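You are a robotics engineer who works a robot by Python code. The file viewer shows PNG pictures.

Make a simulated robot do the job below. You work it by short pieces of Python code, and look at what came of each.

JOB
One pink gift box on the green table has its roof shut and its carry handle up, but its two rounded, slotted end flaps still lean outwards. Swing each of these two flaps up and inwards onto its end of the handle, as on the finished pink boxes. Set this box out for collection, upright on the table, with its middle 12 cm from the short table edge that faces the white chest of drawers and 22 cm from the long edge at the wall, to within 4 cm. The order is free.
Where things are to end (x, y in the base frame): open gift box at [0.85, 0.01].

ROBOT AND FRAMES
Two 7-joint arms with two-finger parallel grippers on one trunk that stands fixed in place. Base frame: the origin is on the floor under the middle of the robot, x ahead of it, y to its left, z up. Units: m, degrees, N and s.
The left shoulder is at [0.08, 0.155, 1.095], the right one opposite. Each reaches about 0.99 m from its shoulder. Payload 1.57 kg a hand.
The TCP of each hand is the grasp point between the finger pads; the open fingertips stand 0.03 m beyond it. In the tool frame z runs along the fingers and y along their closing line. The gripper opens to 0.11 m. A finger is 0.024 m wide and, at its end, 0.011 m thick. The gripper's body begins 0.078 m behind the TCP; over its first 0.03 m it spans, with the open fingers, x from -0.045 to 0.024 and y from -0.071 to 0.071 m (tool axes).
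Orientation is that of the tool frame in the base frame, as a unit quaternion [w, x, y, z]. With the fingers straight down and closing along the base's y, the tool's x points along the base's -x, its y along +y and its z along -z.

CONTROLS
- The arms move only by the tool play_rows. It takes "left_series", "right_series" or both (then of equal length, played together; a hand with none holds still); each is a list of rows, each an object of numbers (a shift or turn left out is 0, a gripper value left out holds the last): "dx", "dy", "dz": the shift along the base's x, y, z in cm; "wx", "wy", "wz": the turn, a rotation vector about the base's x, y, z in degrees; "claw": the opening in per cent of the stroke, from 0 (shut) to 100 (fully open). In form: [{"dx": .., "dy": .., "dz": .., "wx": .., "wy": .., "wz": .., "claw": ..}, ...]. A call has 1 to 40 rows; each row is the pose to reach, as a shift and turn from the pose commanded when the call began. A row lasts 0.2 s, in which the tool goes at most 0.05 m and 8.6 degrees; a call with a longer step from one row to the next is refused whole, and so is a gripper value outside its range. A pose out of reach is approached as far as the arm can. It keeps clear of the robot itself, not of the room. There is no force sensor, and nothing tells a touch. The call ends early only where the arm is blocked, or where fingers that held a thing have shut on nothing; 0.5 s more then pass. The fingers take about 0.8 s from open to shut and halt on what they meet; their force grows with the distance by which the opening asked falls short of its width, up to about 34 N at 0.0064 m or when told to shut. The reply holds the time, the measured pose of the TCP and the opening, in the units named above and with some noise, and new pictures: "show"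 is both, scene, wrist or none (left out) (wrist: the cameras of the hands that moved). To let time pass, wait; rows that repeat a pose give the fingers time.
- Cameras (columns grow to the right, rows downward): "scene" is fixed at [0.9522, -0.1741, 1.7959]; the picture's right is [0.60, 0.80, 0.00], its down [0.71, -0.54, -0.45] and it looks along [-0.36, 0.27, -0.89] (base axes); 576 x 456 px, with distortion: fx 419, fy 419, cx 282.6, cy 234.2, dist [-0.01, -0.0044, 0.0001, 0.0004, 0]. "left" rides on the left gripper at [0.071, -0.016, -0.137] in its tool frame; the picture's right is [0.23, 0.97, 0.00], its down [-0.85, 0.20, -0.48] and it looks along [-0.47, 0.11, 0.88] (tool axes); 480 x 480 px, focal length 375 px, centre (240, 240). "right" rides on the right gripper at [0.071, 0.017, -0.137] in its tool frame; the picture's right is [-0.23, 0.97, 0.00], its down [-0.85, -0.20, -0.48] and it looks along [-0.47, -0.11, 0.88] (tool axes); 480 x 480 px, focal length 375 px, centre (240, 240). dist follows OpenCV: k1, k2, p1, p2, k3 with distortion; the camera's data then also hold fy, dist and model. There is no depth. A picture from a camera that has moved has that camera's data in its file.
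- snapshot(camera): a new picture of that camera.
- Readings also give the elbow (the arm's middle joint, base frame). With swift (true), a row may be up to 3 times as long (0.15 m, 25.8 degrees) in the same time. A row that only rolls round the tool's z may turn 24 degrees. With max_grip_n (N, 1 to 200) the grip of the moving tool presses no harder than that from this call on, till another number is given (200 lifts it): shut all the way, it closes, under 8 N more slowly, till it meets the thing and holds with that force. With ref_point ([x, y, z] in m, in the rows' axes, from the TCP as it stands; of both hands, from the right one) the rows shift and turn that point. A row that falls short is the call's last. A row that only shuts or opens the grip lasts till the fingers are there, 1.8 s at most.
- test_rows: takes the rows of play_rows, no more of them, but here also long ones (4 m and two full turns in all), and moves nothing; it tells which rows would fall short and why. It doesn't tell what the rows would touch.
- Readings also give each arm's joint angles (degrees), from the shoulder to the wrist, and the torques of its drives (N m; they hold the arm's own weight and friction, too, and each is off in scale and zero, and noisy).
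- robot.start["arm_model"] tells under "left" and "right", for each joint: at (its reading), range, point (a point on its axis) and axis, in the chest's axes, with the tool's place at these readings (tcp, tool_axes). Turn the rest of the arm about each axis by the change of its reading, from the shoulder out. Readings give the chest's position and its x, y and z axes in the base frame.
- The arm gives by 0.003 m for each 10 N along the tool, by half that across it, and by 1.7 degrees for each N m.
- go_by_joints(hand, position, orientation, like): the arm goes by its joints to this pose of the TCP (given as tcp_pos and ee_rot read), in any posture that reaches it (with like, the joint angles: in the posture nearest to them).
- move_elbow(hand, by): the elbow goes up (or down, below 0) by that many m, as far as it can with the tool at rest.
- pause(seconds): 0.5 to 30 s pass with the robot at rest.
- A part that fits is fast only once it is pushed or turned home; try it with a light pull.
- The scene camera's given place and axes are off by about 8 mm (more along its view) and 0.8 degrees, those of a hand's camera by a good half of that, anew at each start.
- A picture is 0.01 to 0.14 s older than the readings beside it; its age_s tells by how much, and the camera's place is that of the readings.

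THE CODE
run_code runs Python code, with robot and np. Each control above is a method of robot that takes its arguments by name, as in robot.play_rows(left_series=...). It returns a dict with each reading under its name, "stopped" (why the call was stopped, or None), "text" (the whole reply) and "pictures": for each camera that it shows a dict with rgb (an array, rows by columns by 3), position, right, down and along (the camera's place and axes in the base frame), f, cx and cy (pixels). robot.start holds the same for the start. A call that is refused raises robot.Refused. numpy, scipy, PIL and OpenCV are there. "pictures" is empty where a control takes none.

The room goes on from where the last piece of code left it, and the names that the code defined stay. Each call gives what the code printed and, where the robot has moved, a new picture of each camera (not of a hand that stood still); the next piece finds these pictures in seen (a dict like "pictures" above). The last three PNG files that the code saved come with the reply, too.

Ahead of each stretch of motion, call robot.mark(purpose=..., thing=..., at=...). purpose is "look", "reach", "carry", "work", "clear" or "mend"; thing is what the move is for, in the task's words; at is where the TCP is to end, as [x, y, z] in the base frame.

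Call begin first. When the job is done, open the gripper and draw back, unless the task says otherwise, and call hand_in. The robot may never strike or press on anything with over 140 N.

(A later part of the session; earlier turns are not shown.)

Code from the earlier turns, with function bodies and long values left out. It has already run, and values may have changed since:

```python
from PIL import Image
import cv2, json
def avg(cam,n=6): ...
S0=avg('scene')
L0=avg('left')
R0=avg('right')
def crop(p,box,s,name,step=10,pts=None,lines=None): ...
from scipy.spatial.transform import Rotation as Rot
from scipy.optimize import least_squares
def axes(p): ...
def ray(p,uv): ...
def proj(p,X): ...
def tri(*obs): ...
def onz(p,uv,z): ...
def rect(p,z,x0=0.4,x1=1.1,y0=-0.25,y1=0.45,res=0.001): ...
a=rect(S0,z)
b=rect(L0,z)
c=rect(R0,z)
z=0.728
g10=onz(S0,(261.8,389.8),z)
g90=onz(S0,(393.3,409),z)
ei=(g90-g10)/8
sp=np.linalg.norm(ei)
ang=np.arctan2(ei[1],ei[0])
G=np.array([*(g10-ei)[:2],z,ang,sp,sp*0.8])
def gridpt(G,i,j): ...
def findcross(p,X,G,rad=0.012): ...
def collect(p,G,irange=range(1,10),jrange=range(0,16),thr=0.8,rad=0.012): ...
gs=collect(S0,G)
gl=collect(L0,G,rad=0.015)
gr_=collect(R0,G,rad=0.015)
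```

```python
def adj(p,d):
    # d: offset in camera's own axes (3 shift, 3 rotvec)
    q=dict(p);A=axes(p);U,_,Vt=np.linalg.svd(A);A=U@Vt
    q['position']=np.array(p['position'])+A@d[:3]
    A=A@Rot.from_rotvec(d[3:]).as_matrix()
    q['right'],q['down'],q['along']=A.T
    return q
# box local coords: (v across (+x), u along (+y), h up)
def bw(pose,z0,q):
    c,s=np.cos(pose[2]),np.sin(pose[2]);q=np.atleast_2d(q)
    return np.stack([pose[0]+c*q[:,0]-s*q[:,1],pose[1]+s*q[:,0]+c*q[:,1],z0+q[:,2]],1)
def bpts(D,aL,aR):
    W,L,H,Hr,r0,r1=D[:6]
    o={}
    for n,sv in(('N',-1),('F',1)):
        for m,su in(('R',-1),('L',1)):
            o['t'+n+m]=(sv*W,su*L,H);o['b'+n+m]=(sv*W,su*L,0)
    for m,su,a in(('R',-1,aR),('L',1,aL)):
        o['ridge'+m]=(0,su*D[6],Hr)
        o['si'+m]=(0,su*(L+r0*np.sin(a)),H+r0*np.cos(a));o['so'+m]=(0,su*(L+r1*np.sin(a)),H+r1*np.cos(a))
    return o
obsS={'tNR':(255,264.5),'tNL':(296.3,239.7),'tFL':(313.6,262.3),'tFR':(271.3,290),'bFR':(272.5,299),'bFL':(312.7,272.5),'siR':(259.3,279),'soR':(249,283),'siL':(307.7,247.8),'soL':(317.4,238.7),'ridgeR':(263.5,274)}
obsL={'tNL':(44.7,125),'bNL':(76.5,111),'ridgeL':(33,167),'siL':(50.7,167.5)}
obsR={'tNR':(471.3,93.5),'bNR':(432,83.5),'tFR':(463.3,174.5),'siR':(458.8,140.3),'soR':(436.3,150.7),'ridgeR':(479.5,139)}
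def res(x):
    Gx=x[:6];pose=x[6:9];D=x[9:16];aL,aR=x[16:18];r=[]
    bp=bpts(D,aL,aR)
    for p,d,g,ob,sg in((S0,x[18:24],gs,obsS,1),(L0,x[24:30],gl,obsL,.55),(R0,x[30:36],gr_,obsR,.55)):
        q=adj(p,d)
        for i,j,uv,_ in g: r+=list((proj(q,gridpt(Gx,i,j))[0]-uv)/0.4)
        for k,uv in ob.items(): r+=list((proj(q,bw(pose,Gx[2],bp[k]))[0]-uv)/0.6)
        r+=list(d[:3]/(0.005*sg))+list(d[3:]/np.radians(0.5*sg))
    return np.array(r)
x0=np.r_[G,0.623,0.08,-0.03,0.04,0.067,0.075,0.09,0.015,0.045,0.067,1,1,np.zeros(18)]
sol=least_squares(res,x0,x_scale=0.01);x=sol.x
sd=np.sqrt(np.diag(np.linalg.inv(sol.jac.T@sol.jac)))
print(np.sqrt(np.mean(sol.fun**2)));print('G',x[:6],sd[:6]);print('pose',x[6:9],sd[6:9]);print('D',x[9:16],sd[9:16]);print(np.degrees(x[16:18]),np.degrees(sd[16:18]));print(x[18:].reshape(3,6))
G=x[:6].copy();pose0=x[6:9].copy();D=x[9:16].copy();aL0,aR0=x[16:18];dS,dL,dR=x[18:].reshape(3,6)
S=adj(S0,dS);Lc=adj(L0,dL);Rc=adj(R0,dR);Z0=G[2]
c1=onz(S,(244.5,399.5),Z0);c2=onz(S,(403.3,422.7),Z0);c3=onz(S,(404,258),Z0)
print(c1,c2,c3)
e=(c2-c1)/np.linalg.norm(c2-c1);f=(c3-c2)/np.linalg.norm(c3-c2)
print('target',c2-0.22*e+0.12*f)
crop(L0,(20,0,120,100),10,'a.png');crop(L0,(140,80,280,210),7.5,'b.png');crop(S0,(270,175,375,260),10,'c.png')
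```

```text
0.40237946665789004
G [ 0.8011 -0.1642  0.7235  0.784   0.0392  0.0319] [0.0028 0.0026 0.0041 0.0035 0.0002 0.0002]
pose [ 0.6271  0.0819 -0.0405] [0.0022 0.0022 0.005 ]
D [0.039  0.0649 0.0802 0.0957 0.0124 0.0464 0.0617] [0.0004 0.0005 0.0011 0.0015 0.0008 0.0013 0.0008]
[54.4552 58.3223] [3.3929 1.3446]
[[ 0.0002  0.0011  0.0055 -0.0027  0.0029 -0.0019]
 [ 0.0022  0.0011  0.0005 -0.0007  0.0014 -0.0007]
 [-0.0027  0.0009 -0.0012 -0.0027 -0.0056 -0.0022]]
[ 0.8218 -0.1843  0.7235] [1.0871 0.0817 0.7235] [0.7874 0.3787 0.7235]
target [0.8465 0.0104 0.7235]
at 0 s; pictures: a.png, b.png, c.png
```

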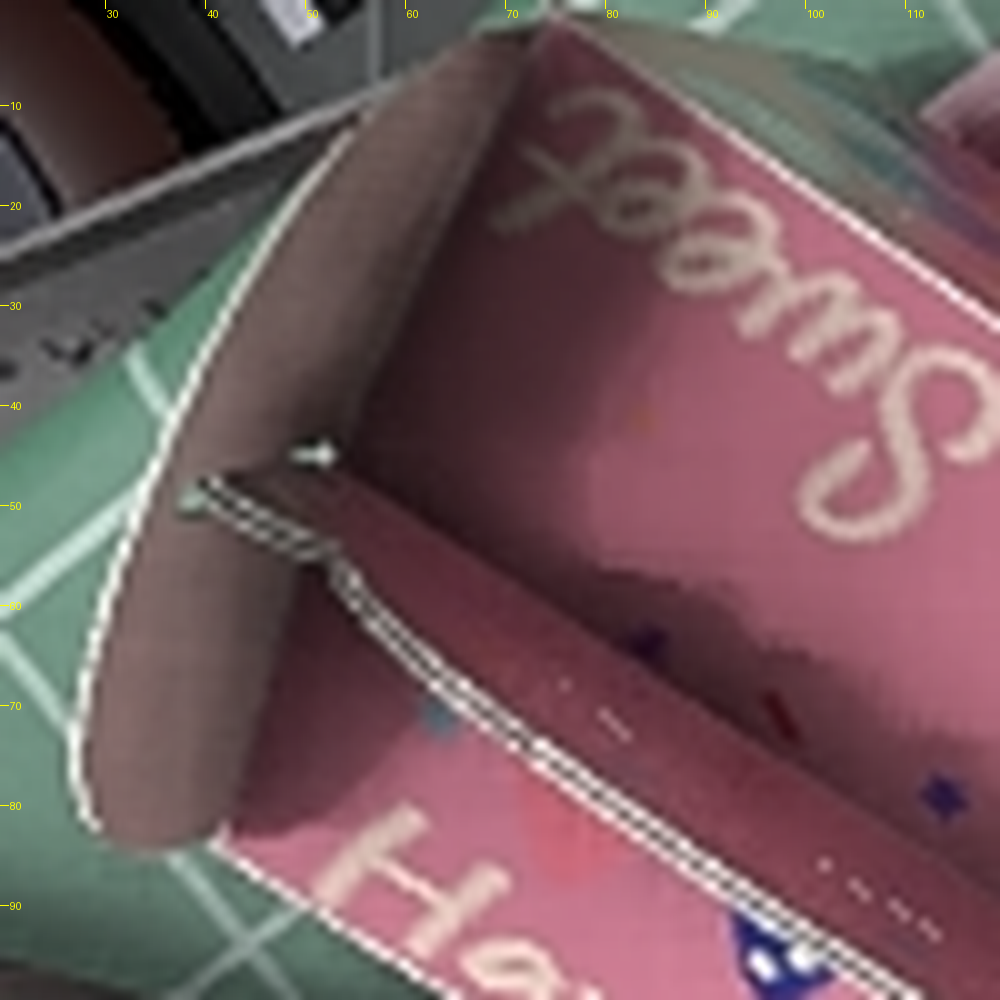

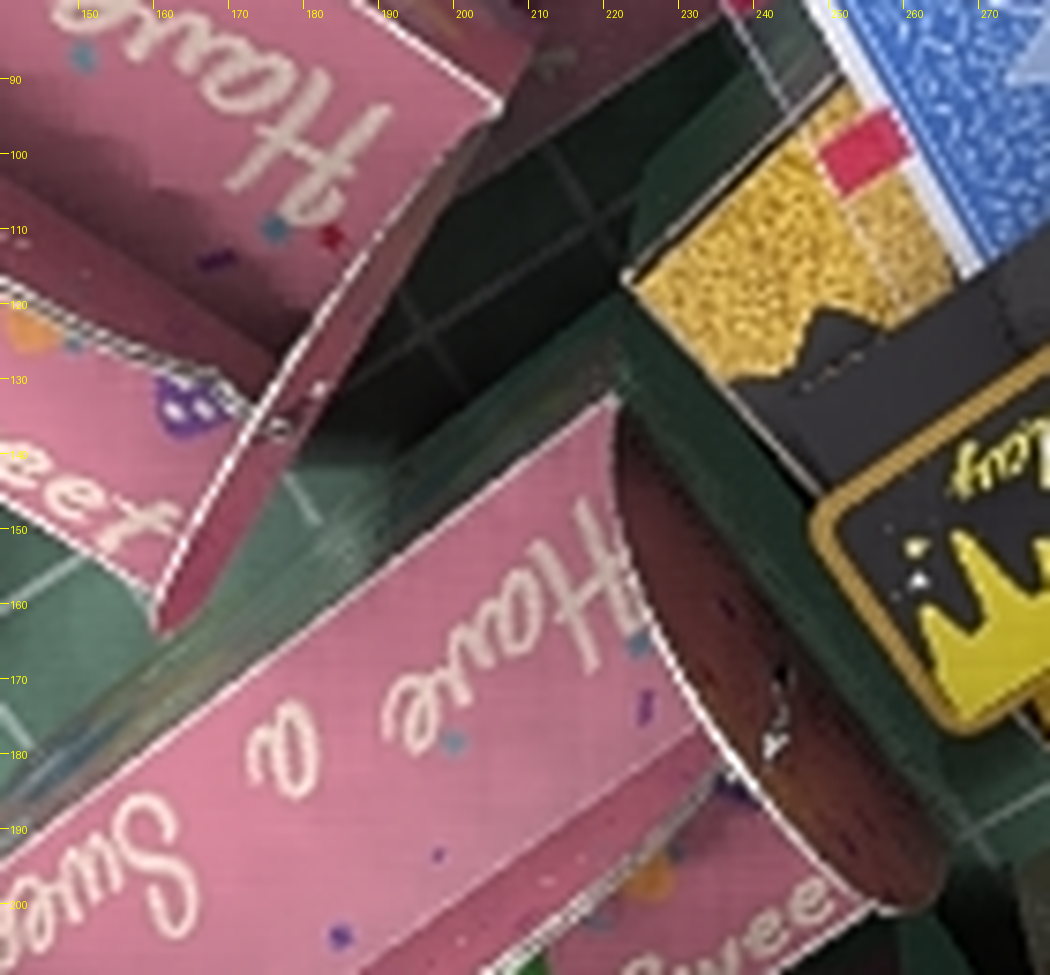

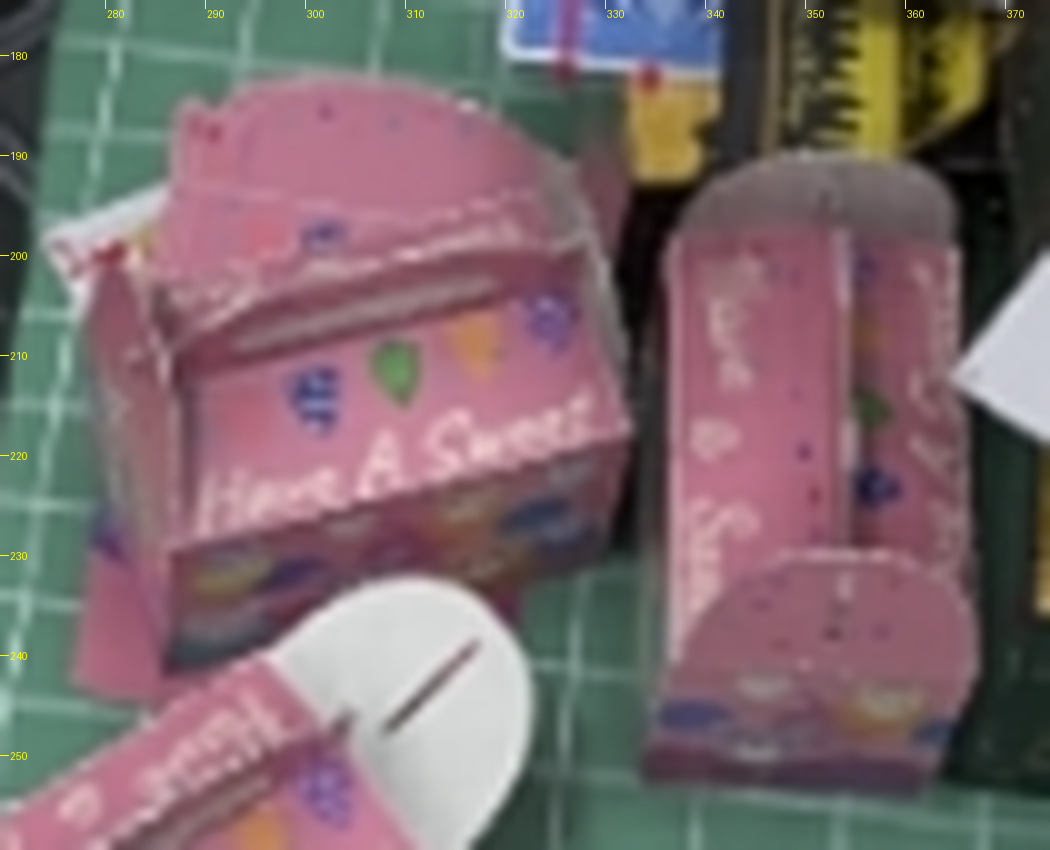

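```python
bp=bpts(D,0,0)
def fitbox(obs,p0,freez=True):
    def r(x):
        o=[]
        for p,ob in obs:
            for k,uv in ob.items(): o+=list(proj(p,bw(x[:3],x[3],bp[k]))[0]-uv)
        return np.r_[o,(x[3]-Z0)/(0.005 if freez else 0.0002)]
    s=least_squares(r,np.r_[p0,Z0]);return s.x,np.round(s.fun,1)
pA,r=fitbox([(Lc,{'tNR':(75,1.5),'tNL':(206,93.5),'tFR':(41,83.5),'tFL':(160.3,159)}),(S,{'tFR':(286.5,229.5),'tFL':(332.5,217.3),'bFR':(286,242)})],[0.55,0.2,-0.4]);print(pA,r)
pB,r=fitbox([(Lc,{'tNR':(127,205),'tNL':(221,133),'tFL':(255.5,200.5)}),(S,{'bNR':(334,252.5),'bFR':(362,254),'tNL':(337,197.5)})],[0.65,0.3,0.8]);print(pB,r)
def onmid(p,uv,pose,z0,v=0):
    o,d=ray(p,uv);n=np.array([np.cos(pose[2]),np.sin(pose[2]),0]);c=np.array([pose[0],pose[1],z0])
    X=o+d*((c-o)@n+v)/(d@n);return np.array([(X-c)@np.array([-n[1],n[0],0]),X[2]-z0])
print('A handle');
for uv in [(38.5,49.5),(40,48),(52,55),(55,59),(63,68),(80,80),(110,99),(140,118),(160,127),(168,130),(177,136.5),(182,131),(52,45)]: print(uv,onmid(Lc,uv,pA,pA[3]))
print('B handle')
for uv in [(146.5,247),(149,236),(155,241),(170,237),(200,214),(220,199),(236,183),(242.5,179),(243.5,169)]: print(uv,onmid(Lc,uv,pB,pB[3]))
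print('own');
for uv in [(0,171),(13,172),(17,174),(25,174.5),(33,167)]: print(uv,onmid(Lc,uv,pose0,Z0))
def onflap(p,uv,pose,z0,su,a):
    o,d=ray(p,uv);h=bw(pose,z0,(0,su*D[1],D[2]))[0]
    ev=np.array([np.cos(pose[2]),np.sin(pose[2]),0]);eu=np.array([-ev[1],ev[0],0])
    er=su*eu*np.sin(a)+np.array([0,0,np.cos(a)]);n=np.cross(ev,er)
    X=o+d*((h-o)@n)/(d@n);return np.array([(X-h)@ev,(X-h)@er])
print('flap outline')
for uv in [(470,95),(460,100),(450,107),(440,119),(433,133),(430,150),(430,165),(433,173),(440,178.5),(450,179),(460,175)]: print(onflap(Rc,uv,pose0,Z0,-1,aR0))
```

```text
[ 0.5399  0.2192 -0.3761  0.7221] [-0.7 -1.1 -1.2  0.6 -0.3 -1.1  3.6  2.  -0.6  0.6 -0.2  1.4 -0.4  1.1 -0.3]
[0.6366 0.301  0.8297 0.7224] [-4.5 -0.2 -0.8  3.3  7.4 -3.2 -1.5  1.6 -1.4  2.5  0.6  1.8 -0.2]
A handle
(38.5, 49.5) [-0.0586  0.1272]
(40, 48) [-0.0602  0.1215]
(52, 55) [-0.0514  0.1192]
(55, 59) [-0.0467  0.124 ]
(63, 68) [-0.0363  0.1325]
(80, 80) [-0.0214  0.1342]
(110, 99) [0.0038 0.1324]
(140, 118) [0.0305 0.1305]
(160, 127) [0.0472 0.1199]
(168, 130) [0.0541 0.1138]
(177, 136.5) [0.0635 0.1151]
(182, 131) [0.0648 0.0898]
(52, 45) [-0.063   0.0939]
B handle
(146.5, 247) [-0.0504  0.1301]
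(149, 236) [-0.055   0.1019]
(155, 241) [-0.0398  0.1287]
(170, 237) [-0.0175  0.1438]
(200, 214) [0.0166 0.1341]
(220, 199) [0.0393 0.1285]
(236, 183) [0.0573 0.1131]
(242.5, 179) [0.0648 0.1138]
(243.5, 169) [0.0662 0.0858]
own
(0, 171) [0.045  0.1223]
(13, 172) [0.0541 0.1178]
(17, 174) [0.0587 0.1198]
(25, 174.5) [0.0643 0.1168]
(33, 167) [0.0618 0.0961]
flap outline
[-0.0382  0.0017]
[-0.0373  0.0164]
[-0.0347  0.0304]
[-0.0277  0.0437]
[-0.0178  0.0524]
[-0.0033  0.0554]
[0.0112 0.0542]
[0.0207 0.0491]
[0.0302 0.0379]
[0.0363 0.0218]
[0.0377 0.0056]
at 0 s; pictures: none, as the robot has not moved
```

```python
FW,FH=0.038,0.0555
def outl(q): return ((abs(q[0])/FW)**2.5+(abs(q[1])/FH)**2.5)**0.4-1
def flapcurve(pose,z0,su,a,n=200):
    t=np.linspace(0,np.pi,n);v=FW*np.sign(np.cos(t))*abs(np.cos(t))**0.8;r=FH*abs(np.sin(t))**0.8
    return bw(pose,z0,np.stack([v,su*(D[1]+r*np.sin(a)),D[2]+r*np.cos(a)],1))
def dcurve(c,uv):
    a=c[:-1];b=c[1:];d=b-a;t=np.clip(((uv-a)*d).sum(1)/((d*d).sum(1)+1e-12),0,1);e=uv-(a+t[:,None]*d);k=np.argmin((e*e).sum(1))
    return np.linalg.norm(e[k])*np.sign(d[k,0]*e[k,1]-d[k,1]*e[k,0])
def wire(p,pose,z0,aL,aR):
    b=bpts(D,aL,aR);L=[]
    for seq in (['tNR','tNL','tFL','tFR','tNR'],['bNR','bNL','bFL','bFR','bNR'],['tNR','bNR'],['tNL','bNL'],['tFR','bFR'],['tFL','bFL'],['tNR','ridgeR','tFR'],['tNL','ridgeL','tFL'],['ridgeL','ridgeR'],['siL','soL'],['siR','soR']):
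        L.append(proj(p,bw(pose,z0,np.array([b[k] for k in seq]))))
    L+=[proj(p,flapcurve(pose,z0,1,aL,40)),proj(p,flapcurve(pose,z0,-1,aR,40))]
    return L
def rA(x):
    o=[]
    for p,ob in [(Lc,{'tNR':(75,1.5),'tNL':(206,93.5),'tFR':(41,83.5)}),(S,{'tFR':(286.5,229.5),'tFL':(332.5,217.3),'bFR':(286,242)})]:
        for k,uv in ob.items(): o+=list(proj(p,bw(x[:3],x[3],bp[k]))[0]-uv)
    c=proj(Lc,flapcurve(x[:3],x[3],-1,x[5]))
    o+=[dcurve(c,np.array(uv)) for uv in [(55,12.5),(47,23),(40,35),(34,48),(29,62),(27,75),(28.5,82)]]
    c=proj(Lc,flapcurve(x[:3],x[3],1,x[4]))
    o+=[dcurve(c,np.array(uv)) for uv in [(198,101),(187,115),(176,132),(168,146),(161,160)]]
    return np.array(o)
s=least_squares(rA,np.r_[pA,-0.15,-0.15]);print(s.x[:4],np.degrees(s.x[4:]),s.fun.round(1))
crop(L0,(0,0,280,280),4,'a.png',lines=wire(Lc,s.x[:3],s.x[3],*s.x[4:])+wire(Lc,pose0,Z0,aL0,aR0)+wire(Lc,pB[:3],pB[3],-.17,-.17))
crop(S0,(300,120,470,270),6.5,'b.png');crop(L0,(200,0,420,300),4,'c.png')
```

```text
[ 0.5397  0.2207 -0.3672  0.7238] [-5.2424 -6.0932] [-0.3 -0.7  0.3  0.3  0.7  0.1 -0.   0.1  0.3  0.5  0.2  0.7  0.5  0.4 -0.  -0.5 -0.6  0.1  0.6 -0.2 -0.2 -0.2  0.1  0.4]
at 0 s; pictures: a.png, b.png, c.png
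```

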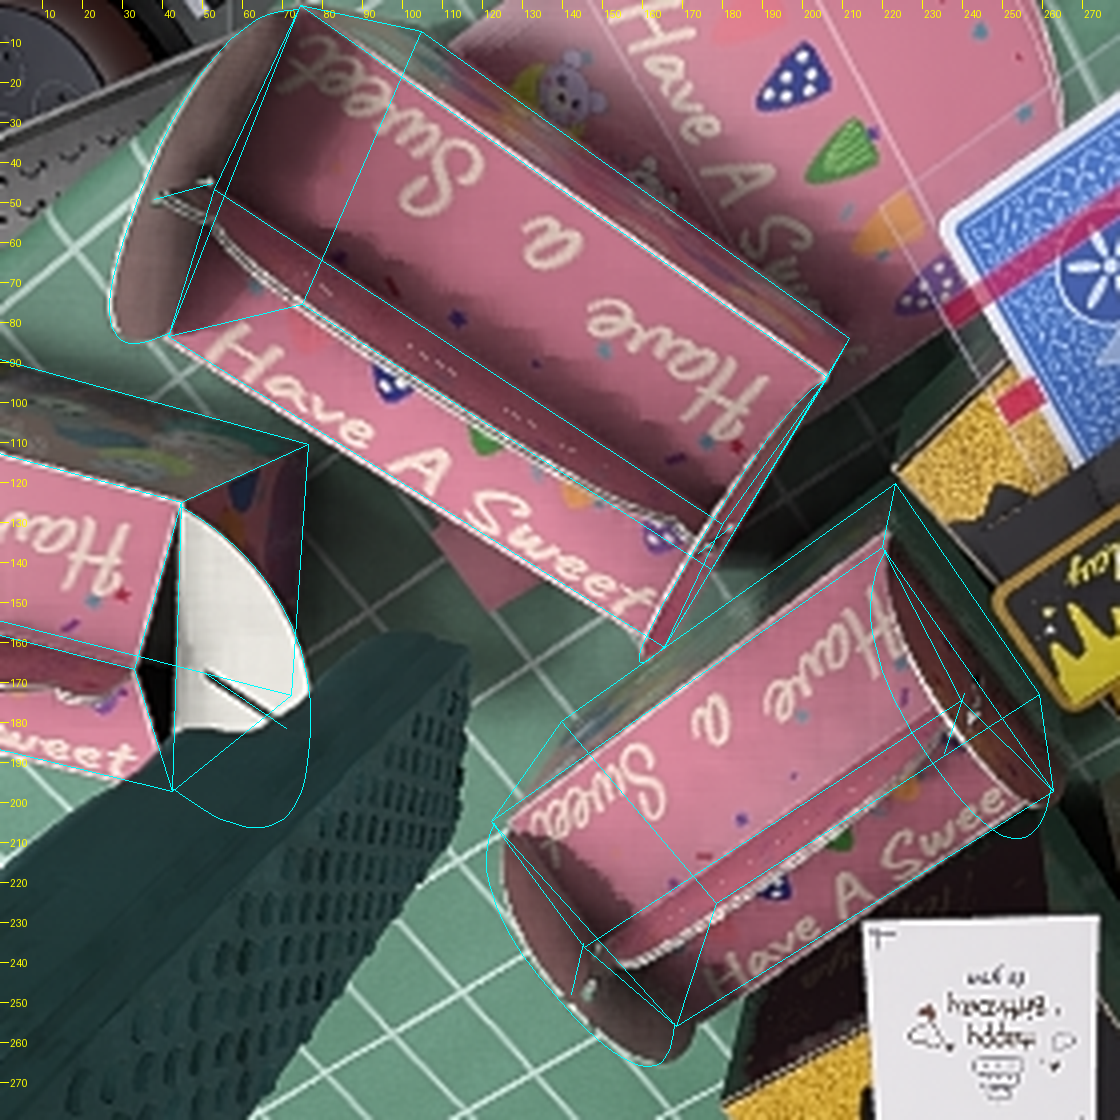

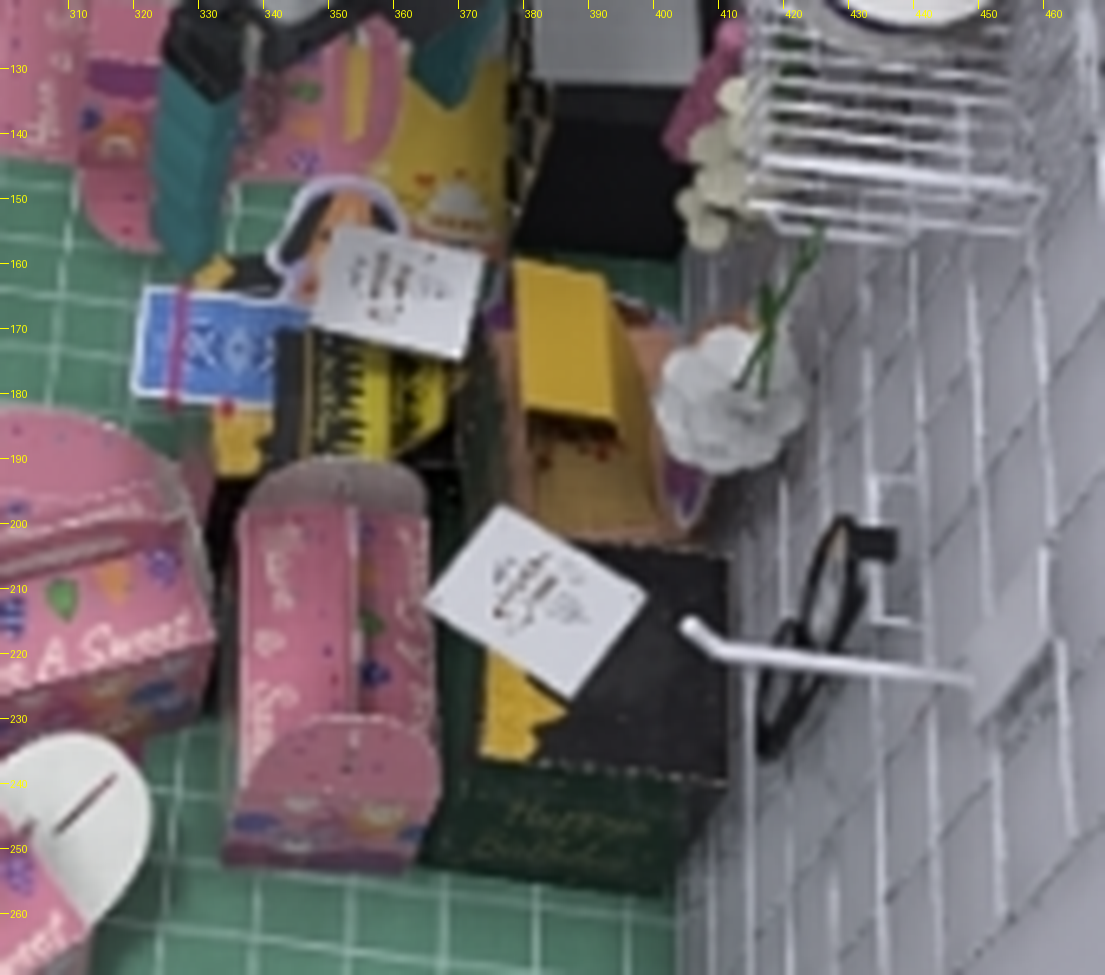

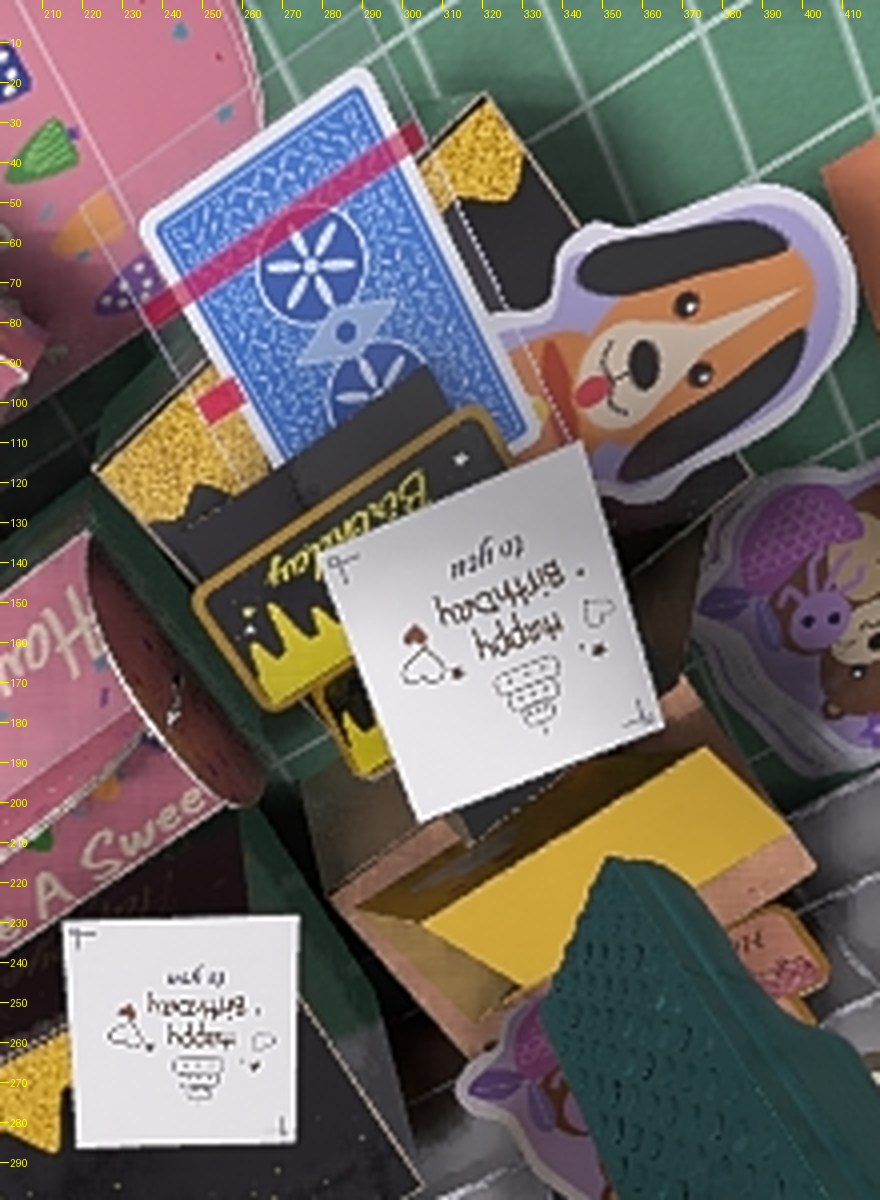

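```python
pA=s.x[:4].copy()
for n,a,b in [('card1',(365,212.5),(215,230)),('card1',(376.7,197.2),(274,228)),('card1',(387.3,227),(218.5,286)),('card2',(347.3,169.5),(278.5,137.5)),('card2',(374,158.5),(365.5,181)),('blue',(320,179.5),(234,54)),('blackbox',(373.5,236.5),(180,276)),('yellow',(380,182),(305,230))]:
    print(n,tri((S,a),(Lc,b)))
# wall plane through c2,c3
nw=np.cross(f,[0,0,1]); 
def onwall(uv,off=0):
    o,d=ray(S,uv);return o+d*((c2-o)@nw+off)/(d@nw)
print(nw,'hook base',onwall((449,224.5),0.0));hb=onwall((449,224.5));print('hook tip',onz(S,(410,219.5),hb[2]),onz(S,(405.5,215.5),hb[2]+0.015))
bb=onwall((460,149));print('basket',bb,onz(S,(416,144),bb[2]))
print('flower',onwall((412,181),-0.03))
# finger outline in tool frame
def q2R(q): return Rot.from_quat([q[1],q[2],q[3],q[0]])
st=robot.start
RL=q2R(st['left_ee_rot']).as_matrix();TL=np.array(st['left_tcp_pos']);RR=q2R(st['right_ee_rot']).as_matrix();TR=np.array(st['right_tcp_pos'])
crop(L0,(0,140,140,310),6,'a.png');crop(L0,(320,200,480,380),6,'b.png');crop(S0,(90,200,200,310),9,'c.png')
```

```text
card1 (array([0.649 , 0.3307, 0.835 ]), [array([-0.2,  0.1]), array([0.4, 0.4])])
card1 (array([0.6329, 0.3884, 0.8344]), [array([-0.,  0.]), array([0., 0.])])
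card1 (array([0.716 , 0.3479, 0.8354]), [array([-0.,  0.]), array([0.1, 0.1])])
card2 (array([0.5357, 0.3614, 0.8745]), [array([-0.,  0.]), array([0.1, 0.1])])
card2 (array([0.553 , 0.4415, 0.8769]), [array([ 0.1, -0. ]), array([-0.3, -0.2])])
blue (array([0.488 , 0.3132, 0.8142]), [array([-0., -0.]), array([0.1, 0.1])])
blackbox (array([0.7142, 0.3034, 0.8321]), [array([ 0.3, -0.1]), array([-0.5, -0.5])])
yellow (array([0.6138, 0.4101, 0.865 ]), [array([ 0.1, -0.1]), array([-0.3, -0.3])])
[ 0.7038  0.7104 -0.    ] hook base [0.8415 0.3251 1.0631]
hook tip [0.787  0.2715 1.0631] [0.7787 0.2616 1.0781]
basket [0.7514 0.4144 1.1395] [0.6911 0.3544 1.1395]
flower [0.6779 0.445  0.9142]
at 0 s; pictures: a.png, b.png, c.png
```

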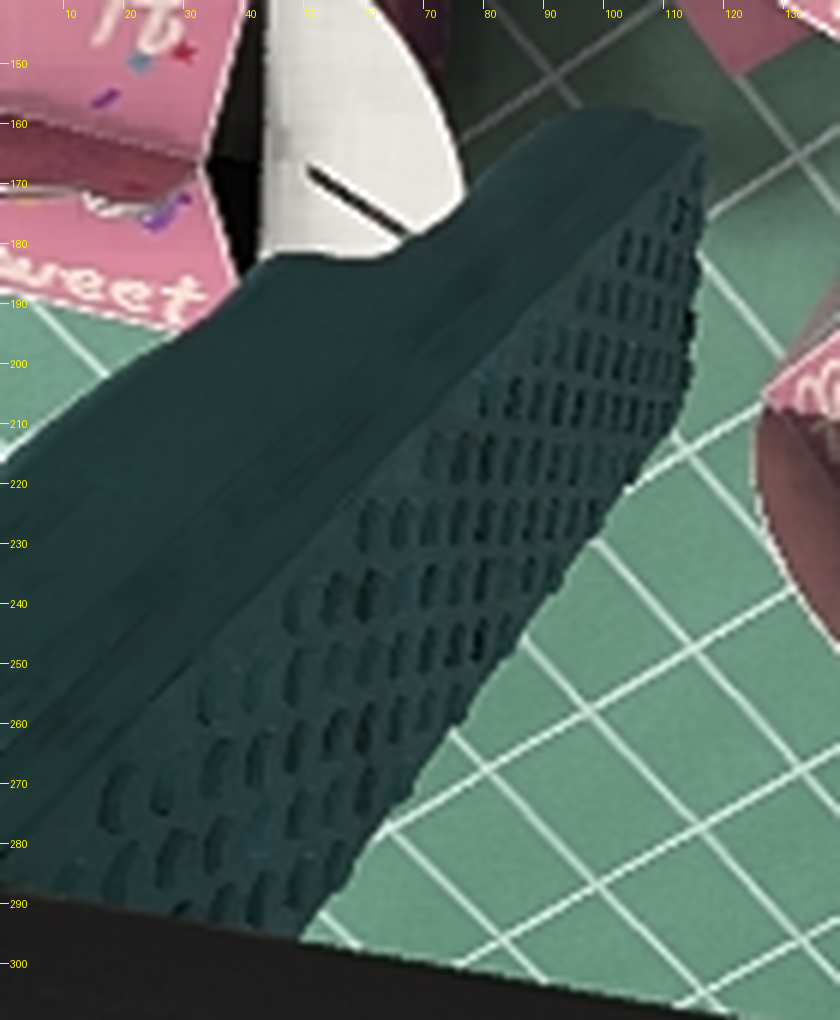

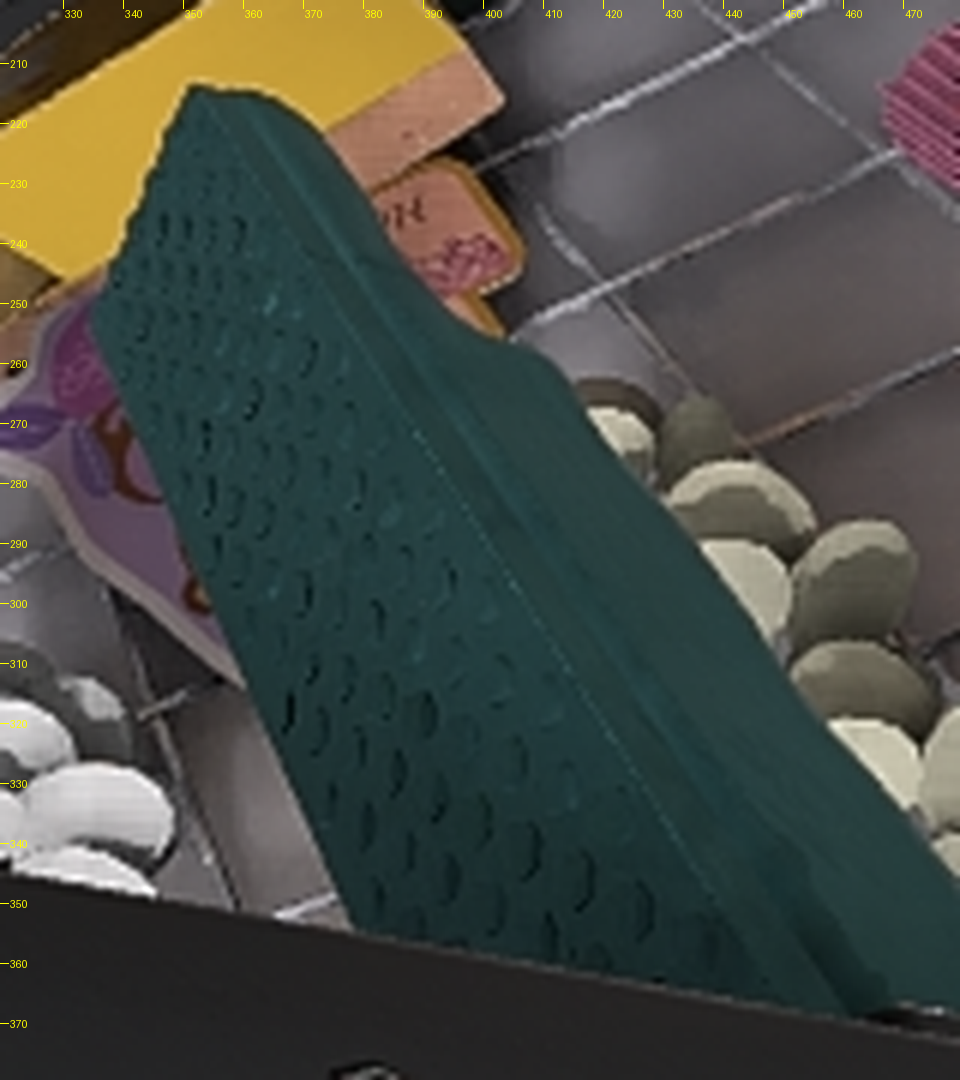

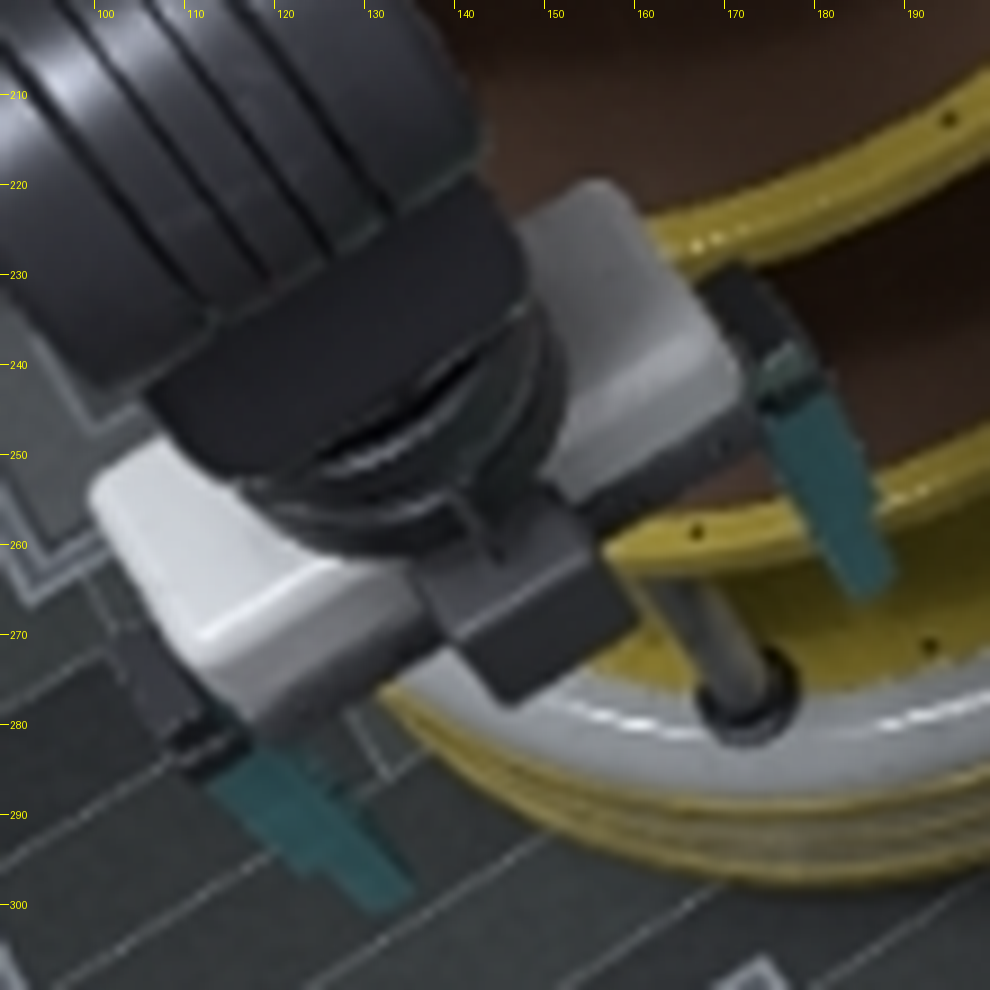

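```python
def ontool(p,uv,R,T,y):
    o,d=ray(p,uv);o=R.T@(o-T);d=R.T@d;return o+d*(y-o[1])/d[1]
for cam in (L0,Lc):
  print([ontool(cam,uv,RL,TL,-0.055)[[0,2]] for uv in [(116.5,162),(113.5,208),(49,296),(57,222)]])
  print([ontool(cam,uv,RL,TL,0.055)[[0,2]] for uv in [(351,214),(334.5,253),(378.5,354),(438,348)]])
print('B corner',onz(Lc,(127,205),0.797),tri((Lc,(221,133)),(S,(337,197.5))))
b2=onwall((457,155));print(b2,onz(S,(415,151),b2[2]))
state={'left':dict(p=TL.copy(),R=q2R(st['left_ee_rot'])),'right':dict(p=TR.copy(),R=q2R(st['right_ee_rot']))}
def handR(su,yaw,tilt,lean=0):
    # su=+1 left end, -1 right end; camera on the outer side; fingers point down and inwards
    t=np.radians(tilt)
    zt=np.array([0,-su*np.sin(t),-np.cos(t)]);xt=np.array([0,su*np.cos(t),-np.sin(t)]);yt=np.cross(zt,xt)
    return Rot.from_euler('z',yaw)*Rot.from_euler('y',-lean,degrees=True)*Rot.from_matrix(np.array([xt,yt,zt]).T)
def rows(hand,poses,base=None):
    b=base or state[hand];out=[]
    for p,R,c in poses:
        d=(np.array(p)-b['p'])*100;w=(R*b['R'].inv()).as_rotvec(degrees=True)
        r=dict(dx=float(d[0]),dy=float(d[1]),dz=float(d[2]),wx=float(w[0]),wy=float(w[1]),wz=float(w[2]))
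        if c is not None:r['claw']=float(c)
        out.append(r)
    return out
CORN=np.array([-0.012,0,0.03])
HR={'left':handR(1,pose0[2],25,10),'right':handR(-1,pose0[2],25,0)}
SU={'left':1,'right':-1}
def tcp_for(hand,u,h,pose=None,v=0,z0=None):
    pose=pose0 if pose is None else pose
    return bw(pose,Z0 if z0 is None else z0,(v,SU[hand]*u,h))[0]-HR[hand].apply(CORN)
def ease(t): return t*t*(3-2*t)
def bez(P,t):
    P=[np.array(p,float) for p in P]
    while len(P)>1:P=[a*(1-t)+b*t for a,b in zip(P[:-1],P[1:])]
    return P[0]
def slerp(A,B,t): return Rot.from_rotvec((B*A.inv()).as_rotvec()*t)*A
app={}
N=18
for h in ('left','right'):
    e_=tcp_for(h,0.119,0.130);s_=state[h]['p']
    app[h]=[(bez([s_,e_+[0,SU[h]*0.015,0.10],e_],ease(k/N)),slerp(state[h]['R'],HR[h],ease(k/N)),100-85*min(1,k/12)) for k in range(1,N+1)]
    print(h,e_,HR[h].as_matrix(),'wrist',e_-HR[h].apply([0,0,0.243]))
t=robot.test_rows(left_series=rows('left',app['left']),right_series=rows('right',app['right']));print(t['text'])
```

```text
[array([0.0161, 0.0136]), array([-0.0053,  0.0145]), array([-0.0056, -0.0485]), array([ 0.0162, -0.0431])]
[array([0.0087, 0.0329]), array([-0.0147,  0.0335]), array([-0.0147, -0.0378]), array([ 0.0097, -0.0589])]
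[array([0.0115, 0.0236]), array([-0.0114,  0.0246]), array([-0.0115, -0.0428]), array([ 0.0118, -0.037 ])]
[array([0.0104, 0.0263]), array([-0.0121,  0.0269]), array([-0.0122, -0.0416]), array([ 0.0113, -0.0619])]
B corner [0.6601 0.2319 0.797 ] (array([0.5584, 0.3164, 0.8067]), [array([0.2, 0.3]), array([-0.1,  0. ])])
[0.753  0.4128 1.1235] [0.6959 0.3532 1.1235]
left [0.629  0.2245 0.8753] [[ 0.11    0.984   0.1402]
 [ 0.9026 -0.0398 -0.4286]
 [-0.4162  0.1736 -0.8925]] wrist [0.595  0.3287 1.0922]
right [ 0.6213 -0.0605  0.8756] [[-0.0367 -0.9992  0.0171]
 [-0.9056  0.0405  0.4223]
 [-0.4226 -0.     -0.9063]] wrist [ 0.6172 -0.1631  1.0958]
every row is in reach
at 0 s; pictures: scene
```

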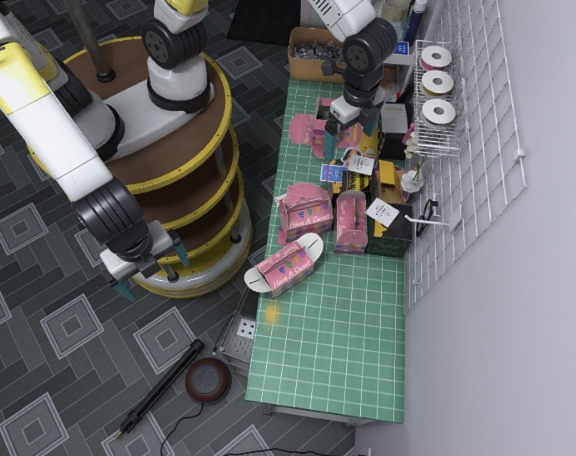

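```python
CORN=np.array([-0.0118,0,0.026])
def play(show='none',**kw):
    a={};extra={k:v for k,v in kw.items() if k not in('left','right')}
    for h in('left','right'):
        if h in kw:a[h+'_series']=rows(h,kw[h])
    r=robot.play_rows(**a,**extra)
    for h in('left','right'):
        if h in kw:
            state[h]=dict(p=np.array(kw[h][-1][0]),R=kw[h][-1][1])
            print(h,'err mm',(np.array(r[h+'_tcp_pos'])-state[h]['p'])*1000,'deg',(q2R(r[h+'_ee_rot'])*state[h]['R'].inv()).as_rotvec(degrees=True))
    print(r['text']);return r
N=17
for h in ('left','right'):
    e_=tcp_for(h,0.126,0.128);s_=state[h]['p']
    app[h]=[(bez([s_,e_+[0,SU[h]*0.025,0.09],e_],ease(k/N)),slerp(state[h]['R'],HR[h],ease(k/N)),100-85*min(1,k/12)) for k in range(1,N+1)]
robot.mark(purpose='reach',thing='end flaps of the open gift box',at=[float(v) for v in app['right'][-1][0]])
r1=play(left=app['left'],right=app['right'])
S1=avg('scene');L1=avg('left');R1=avg('right')
```

```text
left err mm [-1.3298 -0.8028  0.3235] deg [-0.0515  0.1997  0.0772]
right err mm [-0.3028 -1.0491  0.6413] deg [ 0.1673  0.2064 -0.1247]
time: 4.6
left_tcp_pos: [0.6285, 0.2288, 0.8701]
left_ee_rot: [0.21, 0.714, 0.661, -0.098]
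left_grip_width: 0.0164
left_joint angles: [42.5, 46.9, 33.8, 98.7, -9.6, 37.4, -106.2]
left_joint torques: [-1.57, -22.82, 5.53, -5.49, 0.53, 0.05, 0.12]
left_elbow: [0.3205, 0.3853, 1.3061]
right_tcp_pos: [0.6208, -0.0667, 0.8707]
right_ee_rot: [0.156, -0.675, 0.705, 0.152]
right_grip_width: 0.0165
right_joint angles: [22.3, 47.0, 29.0, 101.0, -8.1, 35.5, -82.8]
right_joint torques: [-1.9, -15.79, 4.69, -3.7, 0.13, 0.06, -0.17]
right_elbow: [0.3748, -0.2929, 1.3173]
left joints allow a turn about the tool's z of: [100.0, -330.0]
right joints allow a turn about the tool's z of: [310.0, -130.0]
chest position: [0.084, -0.0005, 1.0942]
chest axes: [[1.0, 0.0, -0.0037], [0.0, 1.0, -0.0004], [0.0037, 0.0004, 1.0]]
at 5 s; pictures: scene, right, left
```

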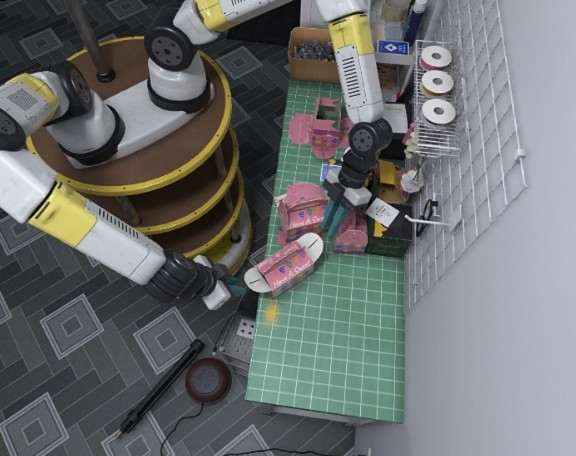

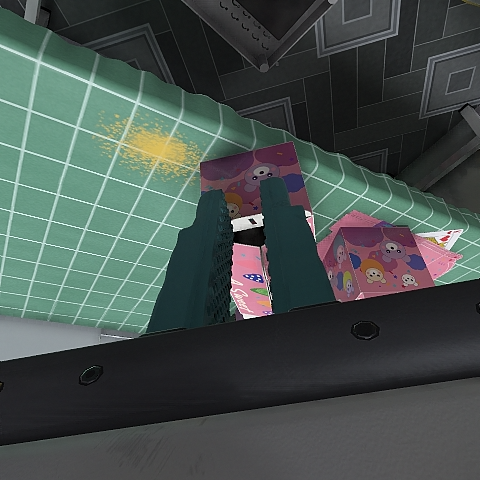

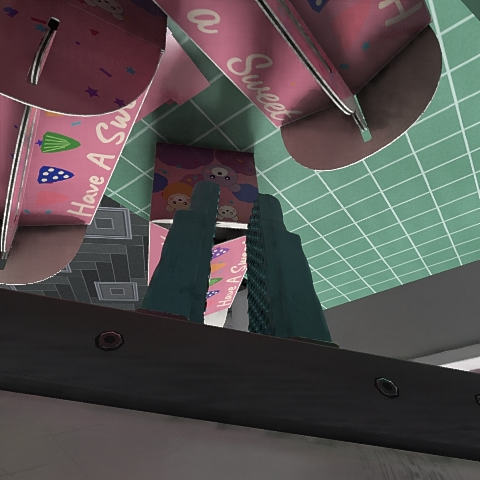

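```python
crop(R1,(180,130,350,330),6,'a.png',lines=None,pts=proj(adj(R1,dR),bw(pose0,Z0,np.array(list(bpts(D,aL0,aR0).values())))))
crop(L1,(130,130,300,330),6,'b.png',lines=None,pts=proj(adj(L1,dL),bw(pose0,Z0,np.array(list(bpts(D,aL0,aR0).values())))))
im1=crop(L1,(0,0,170,130),4.5,None);im2=crop(L1,(275,40,450,180),4.5,None)
im=Image.new('RGB',(800,1220));im.paste(im1,(0,0));im.paste(im2,(0,590));im.save('c.png')
gl1=collect(adj(L1,dL),G,rad=0.008);gr1=collect(adj(R1,dR),G,rad=0.008)
for g in (gl1,gr1):
    print(len(g),np.mean([o[3] for o in g],0),np.std([o[3] for o in g],0))
```

```text
37 [-0.0041  0.0003  0.    ] [0.0004 0.0002 0.    ]
40 [-0.0004 -0.0025  0.    ] [0.0005 0.0007 0.    ]
at 5 s; pictures: a.png, b.png, c.png
```

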